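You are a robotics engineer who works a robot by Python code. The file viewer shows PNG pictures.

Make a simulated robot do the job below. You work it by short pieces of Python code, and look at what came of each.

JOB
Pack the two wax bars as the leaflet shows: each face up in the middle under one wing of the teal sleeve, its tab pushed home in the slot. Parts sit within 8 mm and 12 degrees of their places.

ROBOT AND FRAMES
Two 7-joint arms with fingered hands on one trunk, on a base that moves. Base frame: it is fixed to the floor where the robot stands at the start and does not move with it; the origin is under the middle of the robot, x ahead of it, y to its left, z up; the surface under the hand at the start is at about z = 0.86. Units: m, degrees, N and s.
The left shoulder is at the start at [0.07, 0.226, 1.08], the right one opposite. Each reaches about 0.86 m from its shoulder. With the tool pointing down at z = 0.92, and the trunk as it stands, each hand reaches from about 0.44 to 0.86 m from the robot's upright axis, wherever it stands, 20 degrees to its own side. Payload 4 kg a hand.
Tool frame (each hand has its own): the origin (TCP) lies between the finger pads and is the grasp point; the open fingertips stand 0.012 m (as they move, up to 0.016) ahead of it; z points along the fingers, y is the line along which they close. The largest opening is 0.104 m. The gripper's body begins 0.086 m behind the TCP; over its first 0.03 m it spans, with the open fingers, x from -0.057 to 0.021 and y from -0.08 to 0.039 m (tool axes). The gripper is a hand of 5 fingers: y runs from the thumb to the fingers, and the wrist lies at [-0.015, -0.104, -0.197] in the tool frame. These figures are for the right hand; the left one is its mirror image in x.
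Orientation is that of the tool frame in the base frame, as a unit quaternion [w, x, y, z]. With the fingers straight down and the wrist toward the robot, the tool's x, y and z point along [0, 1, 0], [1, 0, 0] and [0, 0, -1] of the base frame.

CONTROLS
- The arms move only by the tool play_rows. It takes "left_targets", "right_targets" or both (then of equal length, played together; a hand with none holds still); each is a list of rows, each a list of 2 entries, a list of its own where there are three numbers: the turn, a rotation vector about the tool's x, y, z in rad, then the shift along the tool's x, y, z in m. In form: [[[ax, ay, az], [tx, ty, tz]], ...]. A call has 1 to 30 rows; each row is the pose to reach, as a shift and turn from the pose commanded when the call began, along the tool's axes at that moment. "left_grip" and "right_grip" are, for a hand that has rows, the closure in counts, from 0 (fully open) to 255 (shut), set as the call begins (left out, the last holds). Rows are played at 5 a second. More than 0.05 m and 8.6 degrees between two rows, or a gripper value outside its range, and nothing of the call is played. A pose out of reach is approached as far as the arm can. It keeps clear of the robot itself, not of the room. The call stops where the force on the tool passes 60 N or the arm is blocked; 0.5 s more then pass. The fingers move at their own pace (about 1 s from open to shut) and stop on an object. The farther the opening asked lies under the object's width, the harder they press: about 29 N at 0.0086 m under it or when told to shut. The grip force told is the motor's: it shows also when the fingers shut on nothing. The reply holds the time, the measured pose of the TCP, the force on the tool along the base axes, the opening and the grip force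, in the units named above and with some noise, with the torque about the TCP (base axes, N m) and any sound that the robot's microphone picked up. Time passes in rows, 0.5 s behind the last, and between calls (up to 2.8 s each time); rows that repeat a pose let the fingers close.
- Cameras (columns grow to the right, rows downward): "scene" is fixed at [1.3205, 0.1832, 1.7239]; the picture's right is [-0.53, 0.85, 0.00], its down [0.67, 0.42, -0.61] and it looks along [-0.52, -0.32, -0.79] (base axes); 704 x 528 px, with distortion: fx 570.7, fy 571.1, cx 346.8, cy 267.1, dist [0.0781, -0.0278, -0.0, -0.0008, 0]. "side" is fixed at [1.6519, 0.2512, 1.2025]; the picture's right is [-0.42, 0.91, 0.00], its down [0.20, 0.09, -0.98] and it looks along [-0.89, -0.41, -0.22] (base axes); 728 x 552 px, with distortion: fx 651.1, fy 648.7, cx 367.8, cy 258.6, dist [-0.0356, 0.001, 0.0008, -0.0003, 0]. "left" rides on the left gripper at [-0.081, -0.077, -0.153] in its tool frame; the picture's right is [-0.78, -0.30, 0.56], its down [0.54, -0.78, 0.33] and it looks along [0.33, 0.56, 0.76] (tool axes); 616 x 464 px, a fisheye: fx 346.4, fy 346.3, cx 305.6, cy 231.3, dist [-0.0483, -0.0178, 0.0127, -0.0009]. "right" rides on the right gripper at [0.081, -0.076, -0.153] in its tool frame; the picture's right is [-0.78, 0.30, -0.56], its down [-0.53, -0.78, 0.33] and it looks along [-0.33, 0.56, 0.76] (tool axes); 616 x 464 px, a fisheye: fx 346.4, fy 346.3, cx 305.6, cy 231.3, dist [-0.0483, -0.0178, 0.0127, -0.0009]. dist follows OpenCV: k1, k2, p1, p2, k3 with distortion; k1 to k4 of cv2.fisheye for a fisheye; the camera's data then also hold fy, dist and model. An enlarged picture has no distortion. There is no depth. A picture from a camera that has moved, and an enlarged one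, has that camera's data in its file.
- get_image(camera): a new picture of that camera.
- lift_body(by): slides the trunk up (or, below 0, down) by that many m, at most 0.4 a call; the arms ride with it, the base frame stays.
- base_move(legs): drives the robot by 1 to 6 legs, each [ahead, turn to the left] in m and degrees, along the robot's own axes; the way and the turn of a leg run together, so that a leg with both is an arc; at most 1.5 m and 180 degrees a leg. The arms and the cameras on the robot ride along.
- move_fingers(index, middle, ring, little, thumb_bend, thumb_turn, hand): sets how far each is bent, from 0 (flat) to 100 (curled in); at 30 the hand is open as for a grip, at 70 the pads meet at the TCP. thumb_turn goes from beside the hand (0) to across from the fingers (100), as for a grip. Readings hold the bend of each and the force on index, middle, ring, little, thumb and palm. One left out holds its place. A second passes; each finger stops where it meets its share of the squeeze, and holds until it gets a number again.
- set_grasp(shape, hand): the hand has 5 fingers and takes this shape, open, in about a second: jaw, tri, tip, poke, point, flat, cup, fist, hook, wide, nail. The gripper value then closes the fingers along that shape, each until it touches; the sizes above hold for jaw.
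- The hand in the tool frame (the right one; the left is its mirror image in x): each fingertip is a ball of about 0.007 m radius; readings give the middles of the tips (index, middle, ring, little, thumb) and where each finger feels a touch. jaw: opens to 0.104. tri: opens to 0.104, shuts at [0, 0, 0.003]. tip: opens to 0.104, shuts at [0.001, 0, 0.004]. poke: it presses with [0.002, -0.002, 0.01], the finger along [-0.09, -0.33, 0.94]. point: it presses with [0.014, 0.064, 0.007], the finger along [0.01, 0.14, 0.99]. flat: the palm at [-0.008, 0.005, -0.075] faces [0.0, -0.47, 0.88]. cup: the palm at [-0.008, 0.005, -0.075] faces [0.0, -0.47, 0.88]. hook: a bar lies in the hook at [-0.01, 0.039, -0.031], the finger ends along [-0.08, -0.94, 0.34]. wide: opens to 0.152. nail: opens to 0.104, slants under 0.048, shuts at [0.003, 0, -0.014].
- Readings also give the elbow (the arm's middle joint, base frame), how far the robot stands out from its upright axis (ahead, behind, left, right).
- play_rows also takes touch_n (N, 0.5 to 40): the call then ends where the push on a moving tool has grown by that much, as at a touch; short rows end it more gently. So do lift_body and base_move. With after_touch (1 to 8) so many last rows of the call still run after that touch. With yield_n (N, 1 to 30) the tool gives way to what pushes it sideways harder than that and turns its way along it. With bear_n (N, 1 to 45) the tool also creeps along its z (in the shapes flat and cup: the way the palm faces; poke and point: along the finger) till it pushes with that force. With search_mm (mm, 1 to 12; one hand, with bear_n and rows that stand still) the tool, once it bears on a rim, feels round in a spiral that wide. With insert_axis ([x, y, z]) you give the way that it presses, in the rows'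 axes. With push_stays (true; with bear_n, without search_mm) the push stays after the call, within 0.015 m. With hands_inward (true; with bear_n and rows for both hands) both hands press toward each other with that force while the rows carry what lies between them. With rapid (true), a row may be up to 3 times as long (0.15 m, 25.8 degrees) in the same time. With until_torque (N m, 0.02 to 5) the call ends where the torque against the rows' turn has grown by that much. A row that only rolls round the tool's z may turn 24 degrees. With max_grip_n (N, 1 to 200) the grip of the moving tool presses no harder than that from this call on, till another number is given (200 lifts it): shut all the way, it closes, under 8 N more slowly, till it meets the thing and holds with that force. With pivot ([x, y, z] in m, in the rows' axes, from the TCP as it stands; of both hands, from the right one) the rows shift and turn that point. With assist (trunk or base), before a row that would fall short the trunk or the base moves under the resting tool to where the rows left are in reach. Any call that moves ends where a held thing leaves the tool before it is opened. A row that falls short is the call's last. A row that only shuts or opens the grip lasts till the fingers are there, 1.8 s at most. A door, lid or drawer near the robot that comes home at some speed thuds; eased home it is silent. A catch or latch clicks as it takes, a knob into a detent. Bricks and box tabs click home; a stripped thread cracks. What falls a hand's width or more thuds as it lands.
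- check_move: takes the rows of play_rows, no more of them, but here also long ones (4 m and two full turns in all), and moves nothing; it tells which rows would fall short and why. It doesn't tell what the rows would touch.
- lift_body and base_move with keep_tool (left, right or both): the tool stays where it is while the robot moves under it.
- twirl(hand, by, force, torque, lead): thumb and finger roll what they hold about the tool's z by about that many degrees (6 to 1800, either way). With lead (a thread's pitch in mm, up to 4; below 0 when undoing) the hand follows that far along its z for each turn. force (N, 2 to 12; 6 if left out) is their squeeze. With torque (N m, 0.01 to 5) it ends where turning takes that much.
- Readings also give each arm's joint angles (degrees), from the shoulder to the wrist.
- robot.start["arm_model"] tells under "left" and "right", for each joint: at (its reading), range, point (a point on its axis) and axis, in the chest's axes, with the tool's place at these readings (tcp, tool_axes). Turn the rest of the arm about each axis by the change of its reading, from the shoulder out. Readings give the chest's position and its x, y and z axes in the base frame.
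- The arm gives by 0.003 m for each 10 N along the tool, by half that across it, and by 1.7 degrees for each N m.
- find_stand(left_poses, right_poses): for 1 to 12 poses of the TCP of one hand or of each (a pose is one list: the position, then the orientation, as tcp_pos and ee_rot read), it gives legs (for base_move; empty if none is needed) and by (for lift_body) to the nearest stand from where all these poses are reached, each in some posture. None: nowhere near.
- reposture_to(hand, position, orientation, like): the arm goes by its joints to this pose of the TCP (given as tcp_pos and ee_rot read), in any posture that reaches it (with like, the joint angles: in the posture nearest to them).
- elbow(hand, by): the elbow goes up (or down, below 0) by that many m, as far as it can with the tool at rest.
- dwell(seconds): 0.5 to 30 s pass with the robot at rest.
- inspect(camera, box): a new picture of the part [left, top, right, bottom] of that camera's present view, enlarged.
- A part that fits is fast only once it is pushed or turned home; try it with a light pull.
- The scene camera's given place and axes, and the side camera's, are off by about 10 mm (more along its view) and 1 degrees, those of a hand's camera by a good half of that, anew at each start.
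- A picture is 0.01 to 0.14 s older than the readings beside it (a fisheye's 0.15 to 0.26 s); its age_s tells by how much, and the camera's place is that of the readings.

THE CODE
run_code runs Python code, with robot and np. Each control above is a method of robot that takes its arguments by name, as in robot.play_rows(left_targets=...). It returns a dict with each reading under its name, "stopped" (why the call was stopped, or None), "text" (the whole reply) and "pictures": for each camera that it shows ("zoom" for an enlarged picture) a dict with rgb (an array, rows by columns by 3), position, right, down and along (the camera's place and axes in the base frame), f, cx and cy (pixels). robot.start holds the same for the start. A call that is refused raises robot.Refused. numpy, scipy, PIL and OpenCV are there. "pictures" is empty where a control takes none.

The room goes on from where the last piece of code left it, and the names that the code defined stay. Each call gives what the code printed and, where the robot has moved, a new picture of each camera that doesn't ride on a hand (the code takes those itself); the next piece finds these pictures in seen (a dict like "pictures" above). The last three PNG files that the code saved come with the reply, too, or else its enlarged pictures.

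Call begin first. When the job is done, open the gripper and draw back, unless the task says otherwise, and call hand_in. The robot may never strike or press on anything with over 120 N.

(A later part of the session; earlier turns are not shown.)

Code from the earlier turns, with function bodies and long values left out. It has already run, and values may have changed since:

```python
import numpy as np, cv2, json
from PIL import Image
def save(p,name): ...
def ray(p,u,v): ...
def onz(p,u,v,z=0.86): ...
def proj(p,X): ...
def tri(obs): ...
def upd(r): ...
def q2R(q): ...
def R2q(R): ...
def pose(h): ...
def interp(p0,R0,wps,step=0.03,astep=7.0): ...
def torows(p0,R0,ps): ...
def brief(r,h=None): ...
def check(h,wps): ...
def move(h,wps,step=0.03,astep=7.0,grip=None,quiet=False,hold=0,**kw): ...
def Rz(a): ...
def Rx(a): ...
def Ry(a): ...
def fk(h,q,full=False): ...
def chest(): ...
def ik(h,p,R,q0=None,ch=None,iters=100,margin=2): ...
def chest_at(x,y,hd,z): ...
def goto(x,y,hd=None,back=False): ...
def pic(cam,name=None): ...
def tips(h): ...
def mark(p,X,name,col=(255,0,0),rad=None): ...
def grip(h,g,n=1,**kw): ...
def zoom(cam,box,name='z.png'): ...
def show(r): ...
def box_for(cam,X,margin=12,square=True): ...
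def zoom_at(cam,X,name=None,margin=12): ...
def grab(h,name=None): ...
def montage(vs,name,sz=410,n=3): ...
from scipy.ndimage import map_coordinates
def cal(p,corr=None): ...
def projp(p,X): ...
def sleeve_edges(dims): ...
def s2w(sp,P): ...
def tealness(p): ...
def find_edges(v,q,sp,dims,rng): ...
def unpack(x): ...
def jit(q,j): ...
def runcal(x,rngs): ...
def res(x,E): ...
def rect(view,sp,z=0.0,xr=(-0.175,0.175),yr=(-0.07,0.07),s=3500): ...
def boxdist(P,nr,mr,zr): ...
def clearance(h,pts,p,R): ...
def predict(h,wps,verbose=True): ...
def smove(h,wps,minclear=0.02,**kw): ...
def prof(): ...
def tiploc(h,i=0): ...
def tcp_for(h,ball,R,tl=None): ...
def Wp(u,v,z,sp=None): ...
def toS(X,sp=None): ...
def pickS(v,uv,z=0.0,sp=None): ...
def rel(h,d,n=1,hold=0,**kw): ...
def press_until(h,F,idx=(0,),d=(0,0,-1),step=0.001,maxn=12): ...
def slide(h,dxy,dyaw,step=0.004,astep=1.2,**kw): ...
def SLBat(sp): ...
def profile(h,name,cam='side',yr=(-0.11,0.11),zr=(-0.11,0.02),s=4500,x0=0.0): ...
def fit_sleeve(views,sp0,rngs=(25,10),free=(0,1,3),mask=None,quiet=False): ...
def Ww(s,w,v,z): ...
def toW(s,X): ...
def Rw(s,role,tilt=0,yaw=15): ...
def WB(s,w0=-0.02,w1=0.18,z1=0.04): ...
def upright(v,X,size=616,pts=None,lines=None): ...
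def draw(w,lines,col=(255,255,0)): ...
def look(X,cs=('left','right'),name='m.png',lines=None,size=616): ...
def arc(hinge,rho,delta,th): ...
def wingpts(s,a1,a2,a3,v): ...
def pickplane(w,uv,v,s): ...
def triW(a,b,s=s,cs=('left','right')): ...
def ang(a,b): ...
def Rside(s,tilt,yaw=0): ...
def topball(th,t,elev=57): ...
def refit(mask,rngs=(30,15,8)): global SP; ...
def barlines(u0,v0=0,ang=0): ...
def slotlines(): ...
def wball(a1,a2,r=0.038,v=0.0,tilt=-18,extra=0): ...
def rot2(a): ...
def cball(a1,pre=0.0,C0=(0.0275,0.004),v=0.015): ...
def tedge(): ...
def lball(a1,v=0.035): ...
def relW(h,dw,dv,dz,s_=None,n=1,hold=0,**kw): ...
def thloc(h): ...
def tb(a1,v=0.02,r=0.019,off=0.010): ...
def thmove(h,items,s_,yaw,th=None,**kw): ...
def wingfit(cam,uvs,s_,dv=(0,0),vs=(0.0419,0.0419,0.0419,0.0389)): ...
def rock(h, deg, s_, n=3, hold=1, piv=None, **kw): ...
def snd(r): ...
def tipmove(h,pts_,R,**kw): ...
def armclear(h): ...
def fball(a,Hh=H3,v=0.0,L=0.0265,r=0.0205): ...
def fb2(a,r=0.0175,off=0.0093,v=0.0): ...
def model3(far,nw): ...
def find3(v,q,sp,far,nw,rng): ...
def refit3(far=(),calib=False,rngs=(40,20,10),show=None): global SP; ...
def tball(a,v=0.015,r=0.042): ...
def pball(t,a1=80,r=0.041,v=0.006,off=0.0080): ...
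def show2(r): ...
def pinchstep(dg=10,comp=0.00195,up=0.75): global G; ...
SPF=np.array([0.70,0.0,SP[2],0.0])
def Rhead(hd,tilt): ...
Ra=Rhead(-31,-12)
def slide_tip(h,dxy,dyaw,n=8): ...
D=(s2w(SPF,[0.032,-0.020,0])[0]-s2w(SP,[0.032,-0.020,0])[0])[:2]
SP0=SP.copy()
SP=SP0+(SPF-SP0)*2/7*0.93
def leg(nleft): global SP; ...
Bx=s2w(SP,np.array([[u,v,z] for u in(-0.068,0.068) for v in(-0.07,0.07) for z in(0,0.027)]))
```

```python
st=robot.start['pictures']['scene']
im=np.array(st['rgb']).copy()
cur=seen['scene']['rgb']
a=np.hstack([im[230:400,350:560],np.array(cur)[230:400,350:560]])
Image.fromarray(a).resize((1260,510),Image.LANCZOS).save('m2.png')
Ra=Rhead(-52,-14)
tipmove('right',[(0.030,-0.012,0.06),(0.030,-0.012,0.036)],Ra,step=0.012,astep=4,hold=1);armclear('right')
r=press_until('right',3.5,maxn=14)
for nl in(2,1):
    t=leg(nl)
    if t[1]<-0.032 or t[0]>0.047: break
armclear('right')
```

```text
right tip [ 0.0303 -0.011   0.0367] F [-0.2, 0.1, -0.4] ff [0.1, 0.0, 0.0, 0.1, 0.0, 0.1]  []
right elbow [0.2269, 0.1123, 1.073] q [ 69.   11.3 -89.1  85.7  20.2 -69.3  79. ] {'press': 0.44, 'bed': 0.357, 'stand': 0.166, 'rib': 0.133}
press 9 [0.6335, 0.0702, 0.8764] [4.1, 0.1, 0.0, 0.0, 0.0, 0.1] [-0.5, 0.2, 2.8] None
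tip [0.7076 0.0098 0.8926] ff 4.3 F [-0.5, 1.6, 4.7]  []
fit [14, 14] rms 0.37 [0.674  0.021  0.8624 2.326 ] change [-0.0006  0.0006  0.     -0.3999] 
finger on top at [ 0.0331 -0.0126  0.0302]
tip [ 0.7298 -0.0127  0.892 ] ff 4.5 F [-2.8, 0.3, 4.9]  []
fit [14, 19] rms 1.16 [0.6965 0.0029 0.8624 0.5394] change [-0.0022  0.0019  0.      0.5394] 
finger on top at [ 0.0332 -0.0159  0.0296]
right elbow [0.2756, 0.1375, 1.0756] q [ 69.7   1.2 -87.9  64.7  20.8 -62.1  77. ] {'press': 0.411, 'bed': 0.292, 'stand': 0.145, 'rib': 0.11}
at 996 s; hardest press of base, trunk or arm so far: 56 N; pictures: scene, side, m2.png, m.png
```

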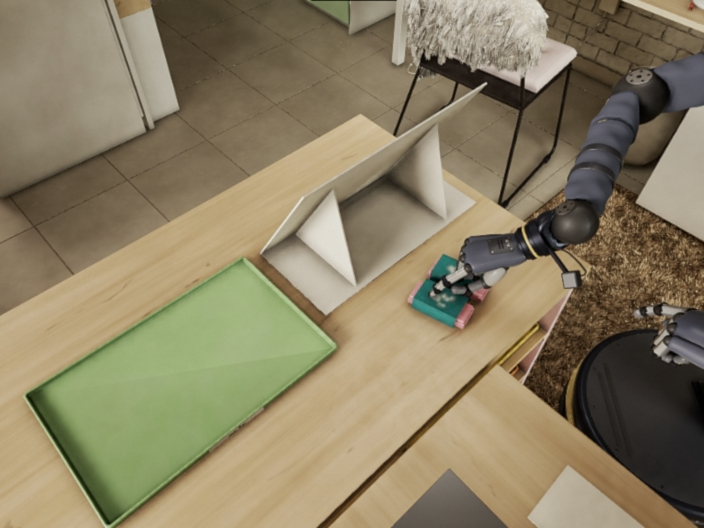

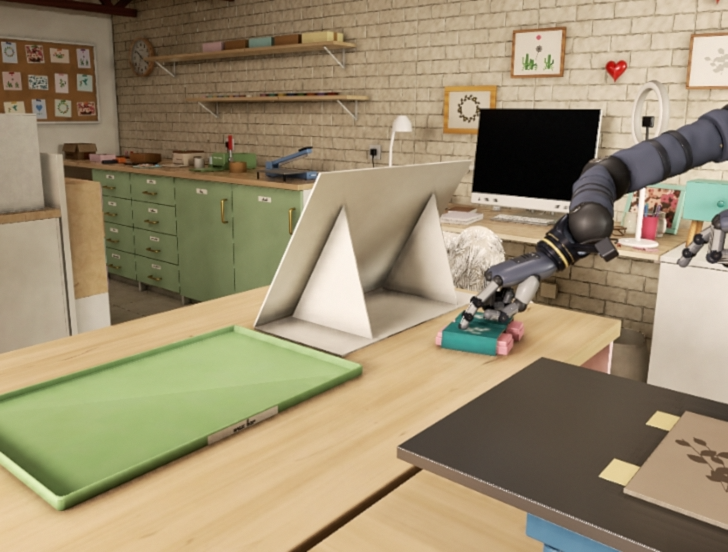

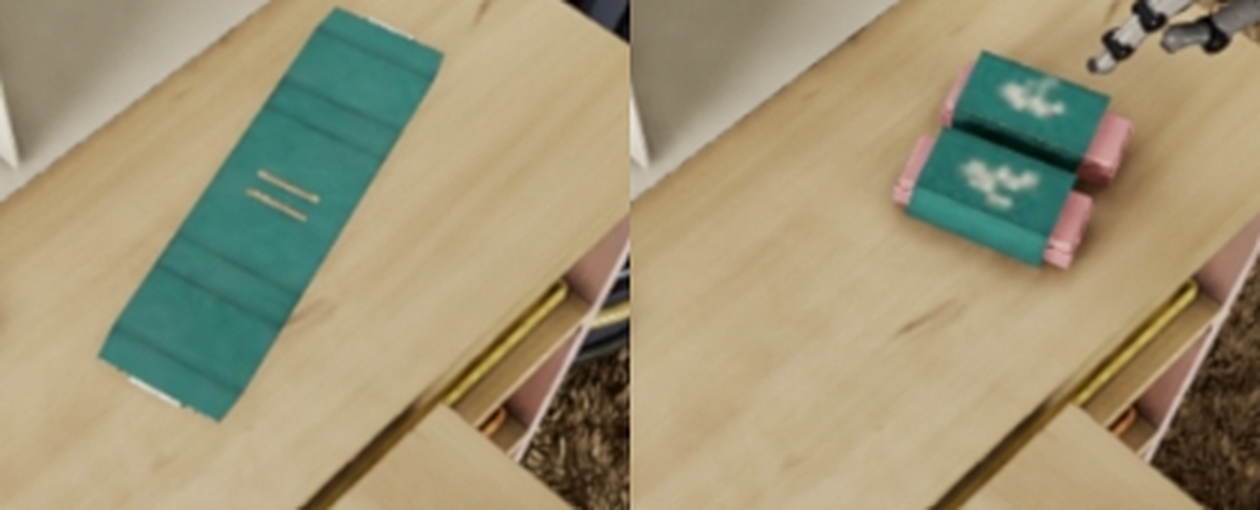

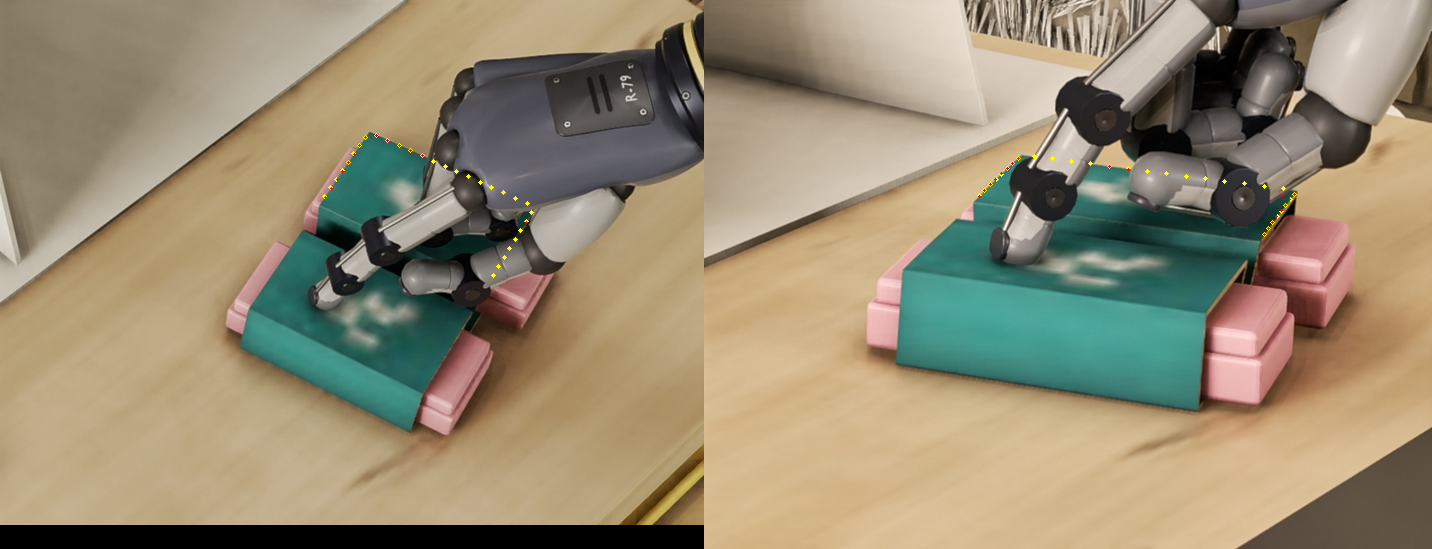

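```python
rel('right',(0,0,0.008),n=6); rel('right',(-0.08,0.10,0.06),n=6,hold=1)
refit3((),show=None)
def bars_meas(name='m.png',lines=None):
    Bx=s2w(SP,np.array([[u,v,z] for u in(-0.068,0.068) for v in(-0.07,0.07) for z in(0,0.027)]))
    out={}
    for cam in('scene','side'):
        v=zoom_at(cam,Bx,None);q=cal(v);im=np.asarray(v['rgb']).astype(float)
        pink=(im[...,0]-im[...,1])/(im.sum(2)+1)*3-1.2*np.abs(im[...,1]-im[...,2])/(im.sum(2)+1)*3
        for u0 in(-0.035,0.035):
            ends=[]
            for sg in(-1,1):
                es=[]
                for du in np.linspace(-0.012,0.012,7):
                    vs=sg*np.arange(0.043,0.072,0.0001)
                    zz=0.0115 if sg<0 else 0.0005
                    p=projp(q,s2w(SP,np.c_[np.full(len(vs),u0+du),vs,np.full(len(vs),zz)]))
                    t=map_coordinates(pink,[p[:,1],p[:,0]],order=1);k=np.where(t>0.10)[0]
                    if len(k): es.append(vs[k[-1]])
                ends.append(np.median(es) if es else np.nan)
            out[cam,u0]=ends;print(cam,u0,'ends',np.round(ends,4),'centre %.4f'%np.mean(ends))
    look(Bx,cs=('scene','side'),name=name,lines=lines or (barlines(0.035)+barlines(-0.035)))
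    return out
o=bars_meas()
```

```text
fit [30, 29] rms 0.45 [0.6979 0.0024 0.8624 0.5412] change [ 0.0015 -0.0005  0.      0.0018] 
scene -0.035 ends [-0.0489  0.0616] centre 0.0064
scene 0.035 ends [-0.0529  0.0576] centre 0.0024
side -0.035 ends [-0.0534  0.0612] centre 0.0039
side 0.035 ends [-0.0559  0.0571] centre 0.0006
at 999 s; hardest press of base, trunk or arm so far: 56 N; pictures: scene, side, m.png
```

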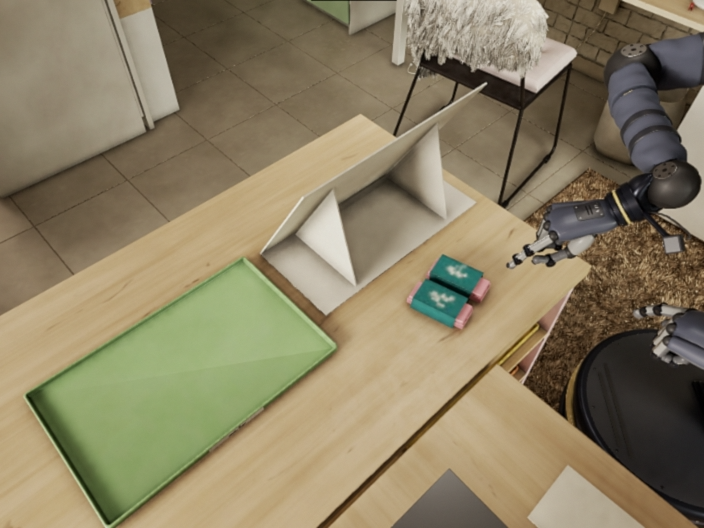

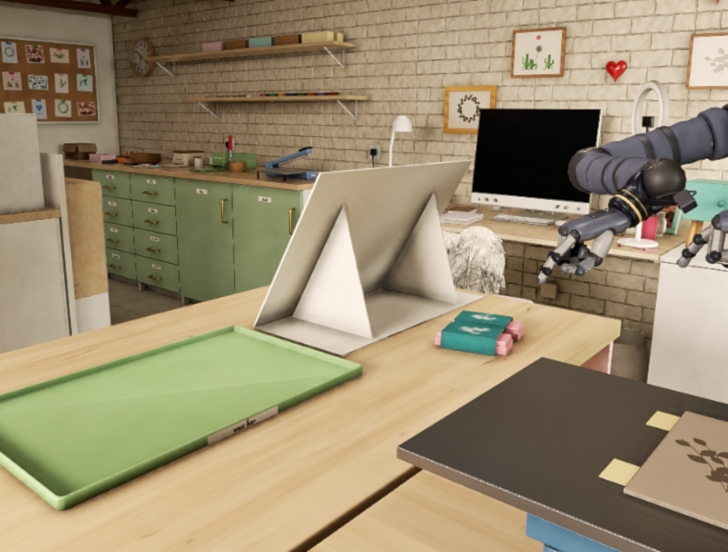

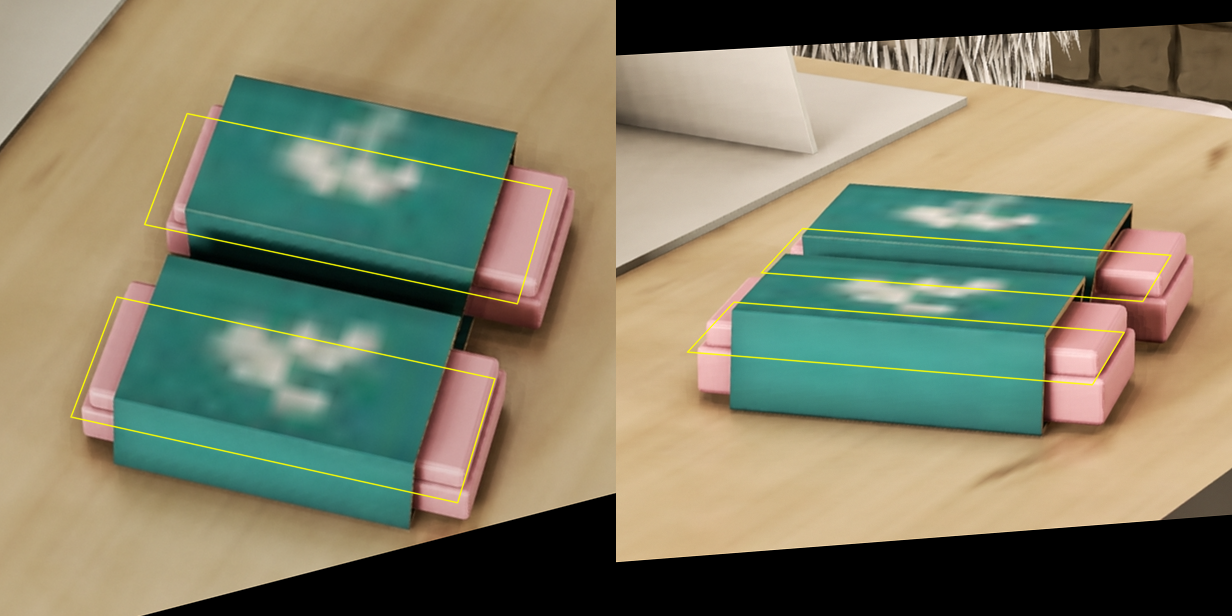

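```python
Rb=Rhead(-75,-8)
tipmove('right',[(-0.035,0.095,0.05),(-0.035,0.085,0.010),(-0.035,0.074,0.009)],Rb,step=0.01,astep=4,hold=1);armclear('right')
tipmove('right',[(-0.035,0.0655,0.009)],Rb,step=0.001,hold=2)
def quick():
    import io,contextlib
    with contextlib.redirect_stdout(io.StringIO()):
        refit3((),show=None);o=bars_meas()
    print('SP',SP.round(4),'near',np.round(o['scene',-0.035],4),'far',np.round(o['scene',0.035],4));return o
o=quick()
```

```text
right tip [-0.0347  0.076   0.0105] F [-0.9, -0.7, 0.2] ff [0.0, 0.1, 0.0, 0.1, 0.0, 0.0]  []
right elbow [0.2914, 0.1517, 1.0595] q [ 67.   -2.  -89.9  79.8  22.5 -93.3  97.4] {'press': 0.37, 'bed': 0.31, 'stand': 0.207, 'rib': 0.204}
right tip [-0.0355  0.0655  0.0084] F [-0.4, 0.8, 0.2] ff [0.0, 0.0, 0.0, 0.0, 0.0, 0.1]  []
SP [0.698  0.0023 0.8624 0.7147] near [-0.0529  0.0576] far [-0.0529  0.0576]
at 1006 s; hardest press of base, trunk or arm so far: 56 N; pictures: scene, side, m.png
```

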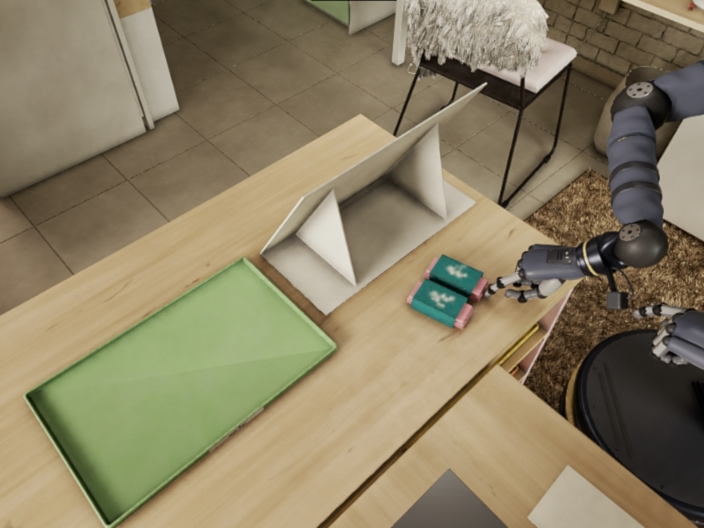

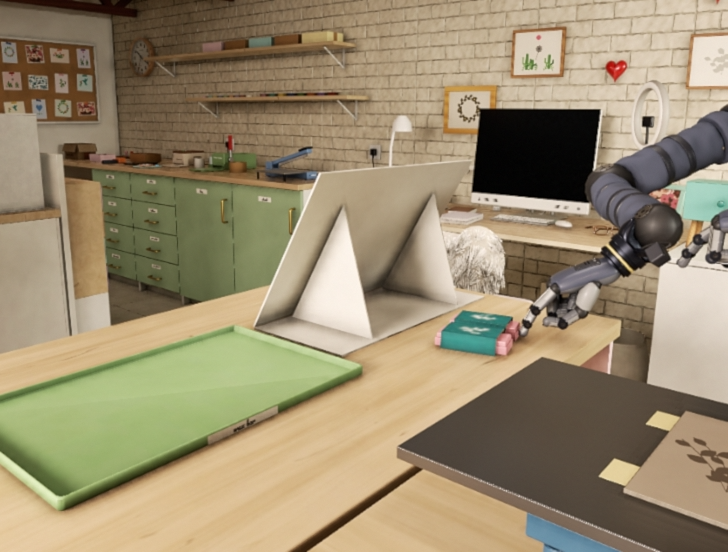

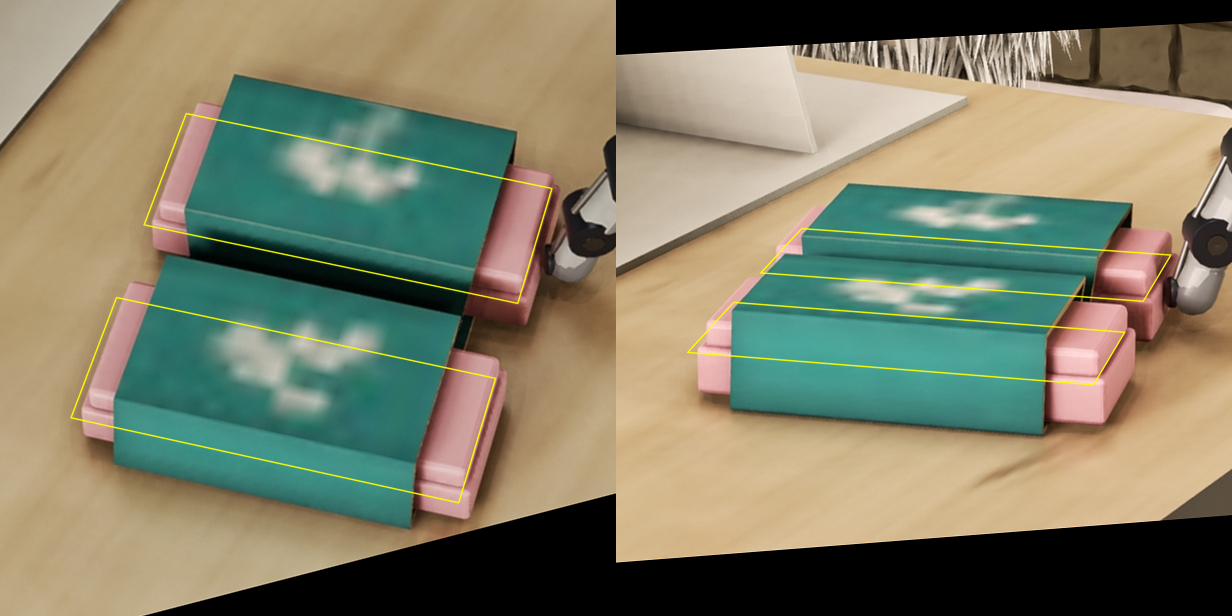

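```python
relW('right',0,-0.0024,0,n=2,hold=2)
o=quick()
relW('right',0,0.014,0.002,n=3)
tipmove('right',[(0.034,0.078,0.010),(0.034,0.070,0.009)],Rb,step=0.008,hold=1);armclear('right')
tipmove('right',[(0.034,0.0640,0.009)],Rb,step=0.001,hold=2)
o=quick()
```

```text
right tip [-0.0349  0.0627  0.0084] ff [0.3, 0.0, 0.1, 0.1, 0.0, 0.0] F [0.2, 0.3, 0.5]  {}
SP [0.698  0.0023 0.8624 0.7254] near [-0.0548  0.056 ] far [-0.0529  0.0576]
right tip [-0.0354  0.0757  0.0113] ff [0.1, 0.0, 0.0, 0.0, 0.0, 0.0] F [-0.2, 0.2, -0.7]  {}
right tip [0.033  0.0693 0.0094] F [0.1, 0.5, 0.1] ff [0.0, 0.1, 0.0, 0.1, 0.0, 0.0]  []
right elbow [0.3445, 0.2015, 1.0728] q [ 67.6 -15.  -88.5  56.6  22.5 -84.5  92.8] {'press': 0.313, 'bed': 0.242, 'stand': 0.228, 'rib': 0.216}
right tip [0.0345 0.0636 0.0098] F [-0.6, -0.5, -0.5] ff [0.1, 0.0, 0.1, 0.1, 0.1, 0.0]  []
SP [0.698  0.0023 0.8624 0.8173] near [-0.0553  0.0553] far [-0.0538  0.0574]
at 1012 s; hardest press of base, trunk or arm so far: 56 N; pictures: scene, side, m.png
```

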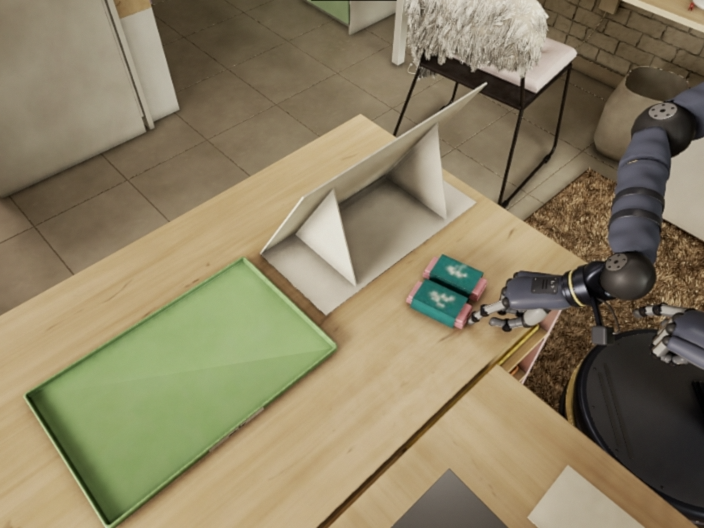

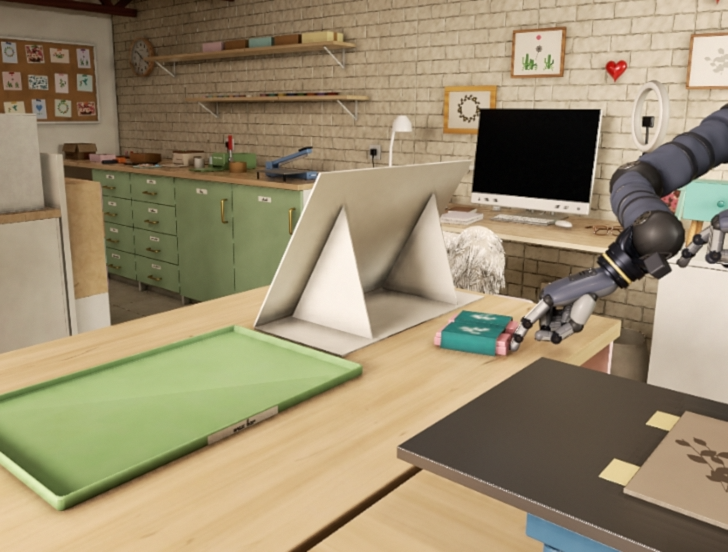

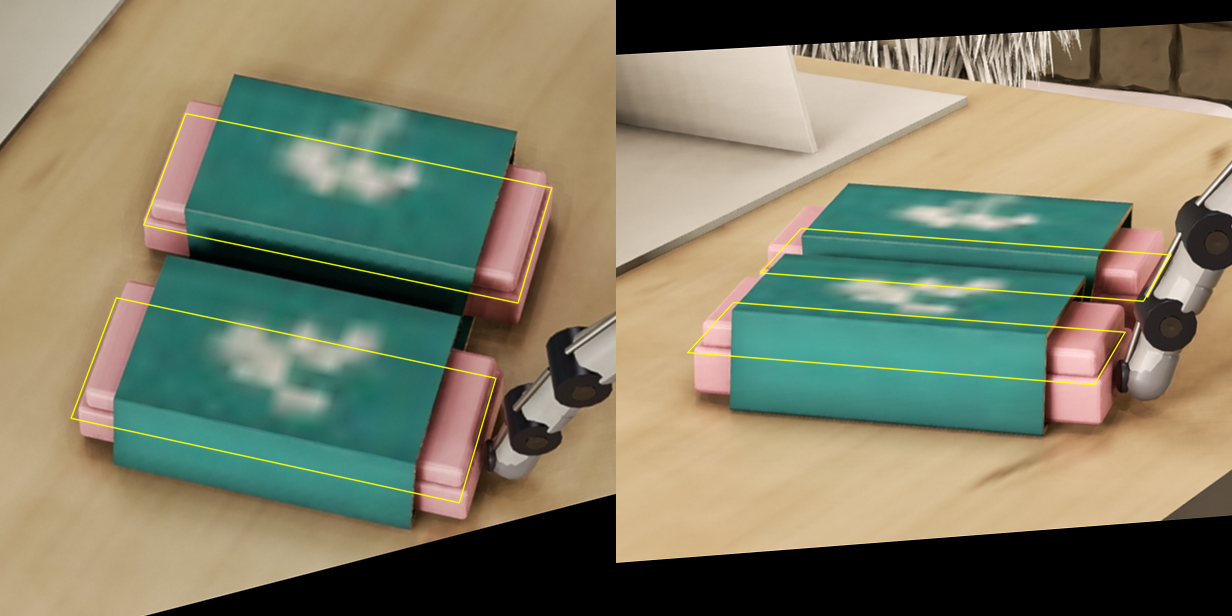

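```python
relW('right',0,-0.0015,0,n=2,hold=2)
relW('right',0,0.015,0.003,n=3)
Rc=Rhead(-88,0)
tipmove('right',[(0.0,0.10,0.05),(-0.055,0.07,0.07)],Rhead(-80,0),step=0.012,astep=4,hold=2);armclear('right')
o=quick()
Bt=s2w(SP,np.array([[u,v,z] for u in(-0.07,0.07) for v in(-0.056,0.056) for z in(0,0.027)]))
Bs=s2w(SP,np.array([[u,v,z] for u in(-0.02,0.02) for v in(-0.03,0.045) for z in(0,0.012)]))
look(Bt,cs=('right',),name='a.png');a=np.array(Image.open('a.png'));look(Bs,cs=('right',),name='a.png');b=np.array(Image.open('a.png'))
Image.fromarray(np.hstack([a,b])).save('m2.png')
import os;os.remove('a.png')
```

```text
right tip [0.0344 0.0634 0.0095] ff [0.3, 0.0, 0.0, 0.0, 0.0, 0.0] F [0.0, 0.5, -0.1]  {}
right tip [0.034  0.0769 0.0118] ff [0.0, 0.1, 0.0, 0.0, 0.0, 0.0] F [0.0, 0.0, 1.1]  {}
right tip [-0.0534  0.0685  0.0677] F [-0.1, -0.1, 1.3] ff [0.1, 0.1, 0.0, 0.1, 0.1, 0.0]  []
right elbow [0.287, 0.1283, 1.1285] q [ 78.9   0.5 -89.6  82.8  42.6 -96.7 101. ] {'press': 0.384, 'bed': 0.318, 'stand': 0.184, 'rib': 0.2}
SP [0.698  0.0022 0.8624 0.7681] near [-0.0553  0.0552] far [-0.0543  0.0563]
at 1017 s; hardest press of base, trunk or arm so far: 56 N; pictures: scene, side, m.png, m2.png
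```

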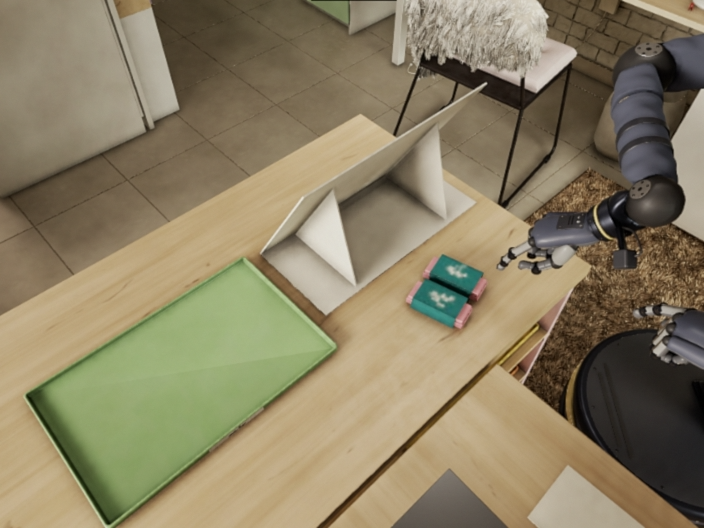

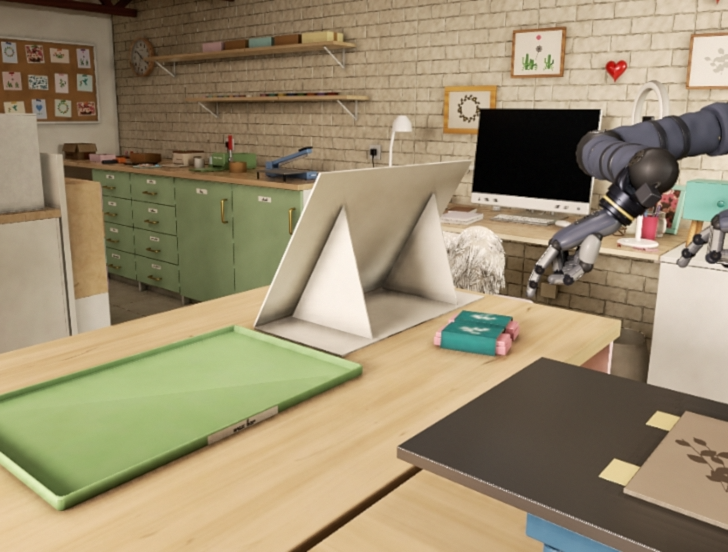

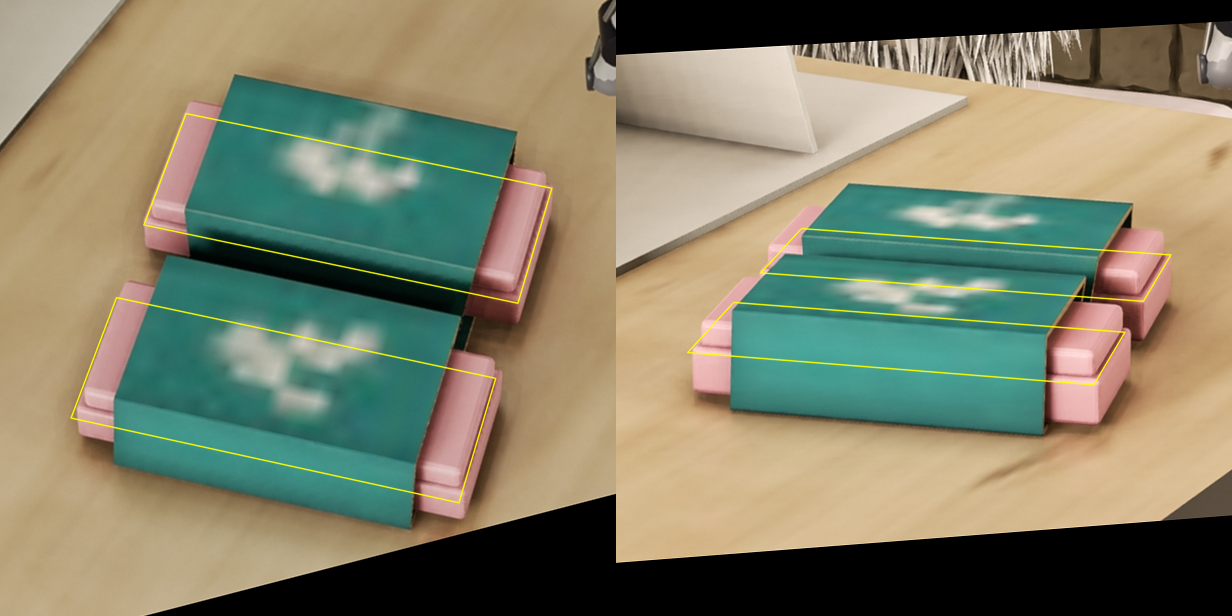

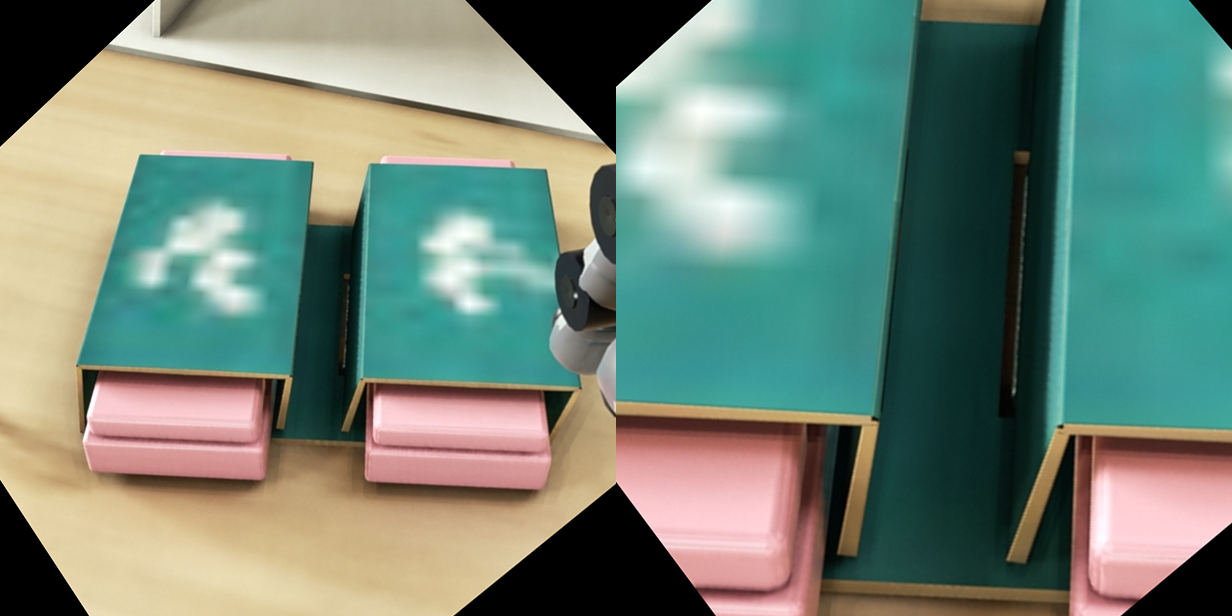

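```python
tipmove('right',[(-0.105,0.06,0.085)],Rhead(-78,0),step=0.015,astep=4,hold=2);armclear('right')
look(Bs,cs=('right',),name='m2.png')
tipmove('right',[(-0.20,0.12,0.16)],Rhead(-40,-5),step=0.02,astep=5,hold=1);armclear('right')
for h in('left','right'):
    r=upd(robot.set_grasp(shape='jaw',hand=h)); r=grip(h,0,3); print(h,r[h+'_grip_width'],r[h+'_tcp_pos'],r[h+'_finger forces'])
r=upd(robot.dwell(seconds=5.0));print(snd(r),[l for l in r['text'].split('\n') if 'hardest' in l or 'stops' in l])
o=quick()
```

```text
right tip [-0.1055  0.0599  0.0869] F [-1.0, -0.6, 0.8] ff [0.0, 0.1, 0.1, 0.0, 0.1, 0.1]  []
right elbow [0.2406, 0.1007, 1.1302] q [ 79.4  10.4 -87.7  96.3  43.4 -99.6 100.6] {'press': 0.437, 'bed': 0.374, 'stand': 0.181, 'rib': 0.185}
right tip [-0.2017  0.1195  0.1591] F [0.1, -0.8, -0.2] ff [0.0, 0.1, 0.1, 0.0, 0.0, 0.0]  []
right elbow [0.0553, 0.0704, 1.1688] q [ 84.7  42.9 -84.1 133.7  48.9 -80.3  72.7] {'press': 0.614, 'bed': 0.58, 'stand': 0.2, 'rib': 0.246}
left 0.0985 [0.7206, 0.3334, 0.9961] [0.0, 0.2, 0.0, 0.0, 0.0, 0.0]
right 0.0954 [0.4378, 0.1486, 1.015] [0.0, 0.0, 0.1, 0.0, 0.0, 0.0]
[] ['hardest press of base, trunk or arm so far: 56 N', 'stops so far: 1']
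SP [0.6979 0.0022 0.8624 0.7587] near [-0.0553  0.0552] far [-0.0542  0.0563]
at 1039 s; hardest press of base, trunk or arm so far: 56 N; pictures: scene, side, m2.png, m.png
```

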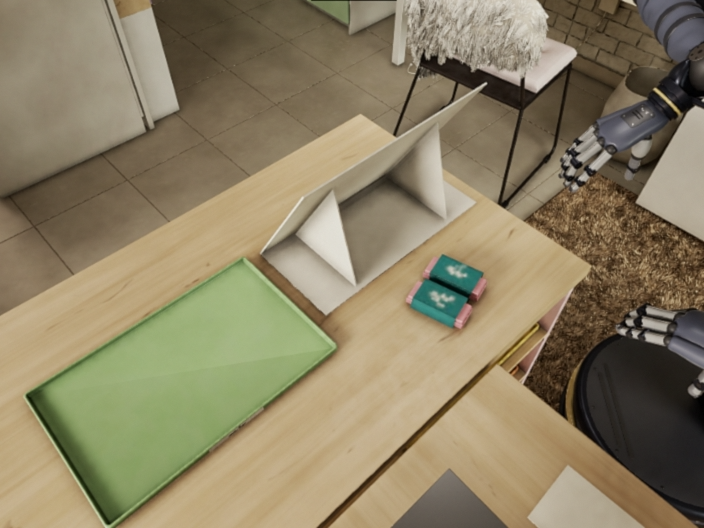

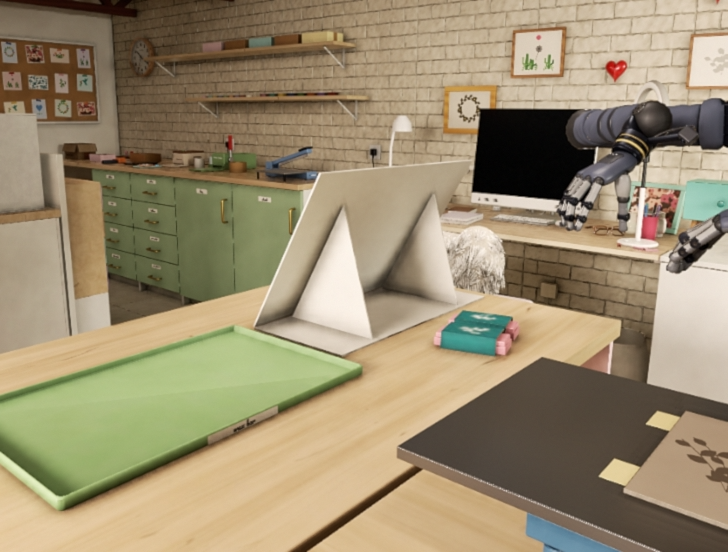

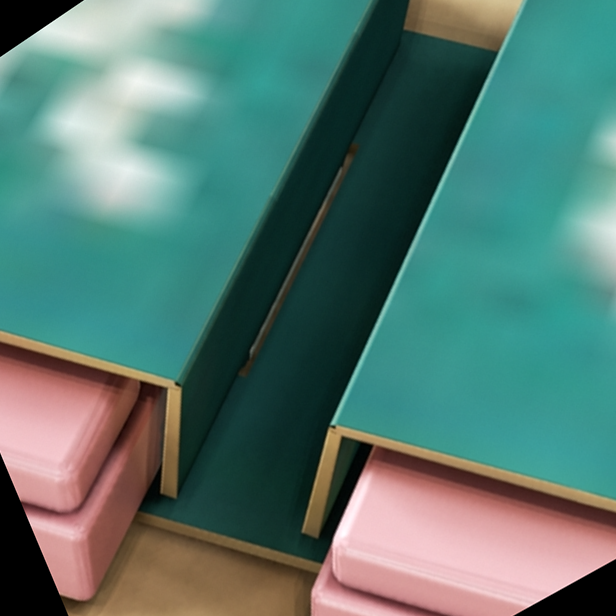

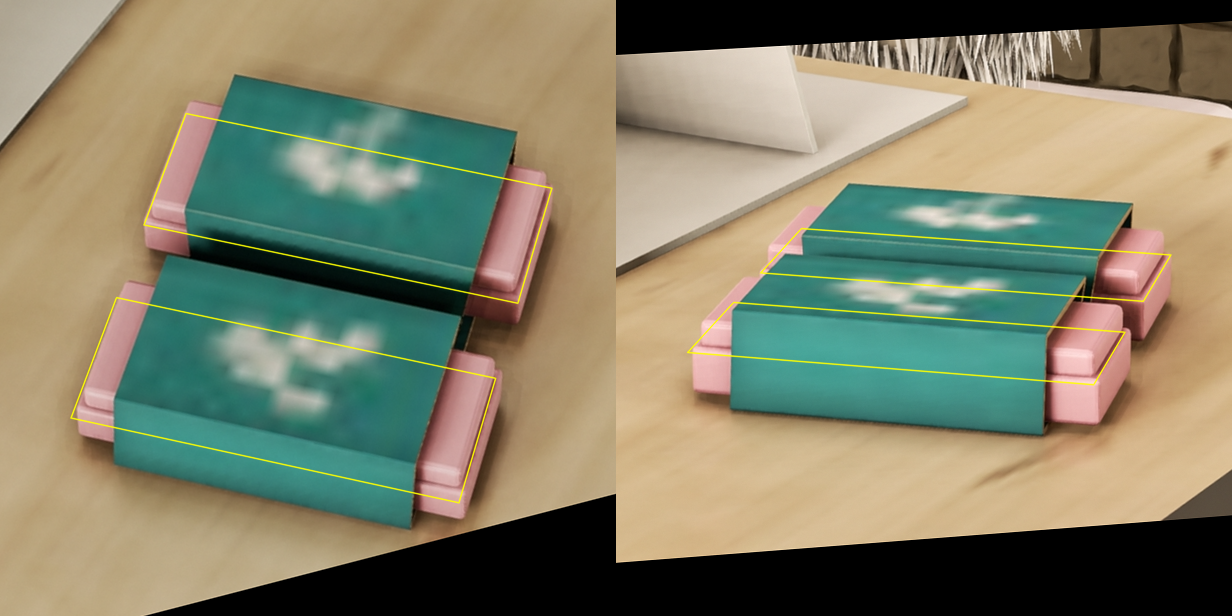

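Request:
hand_in()

```text
Handed in.
```

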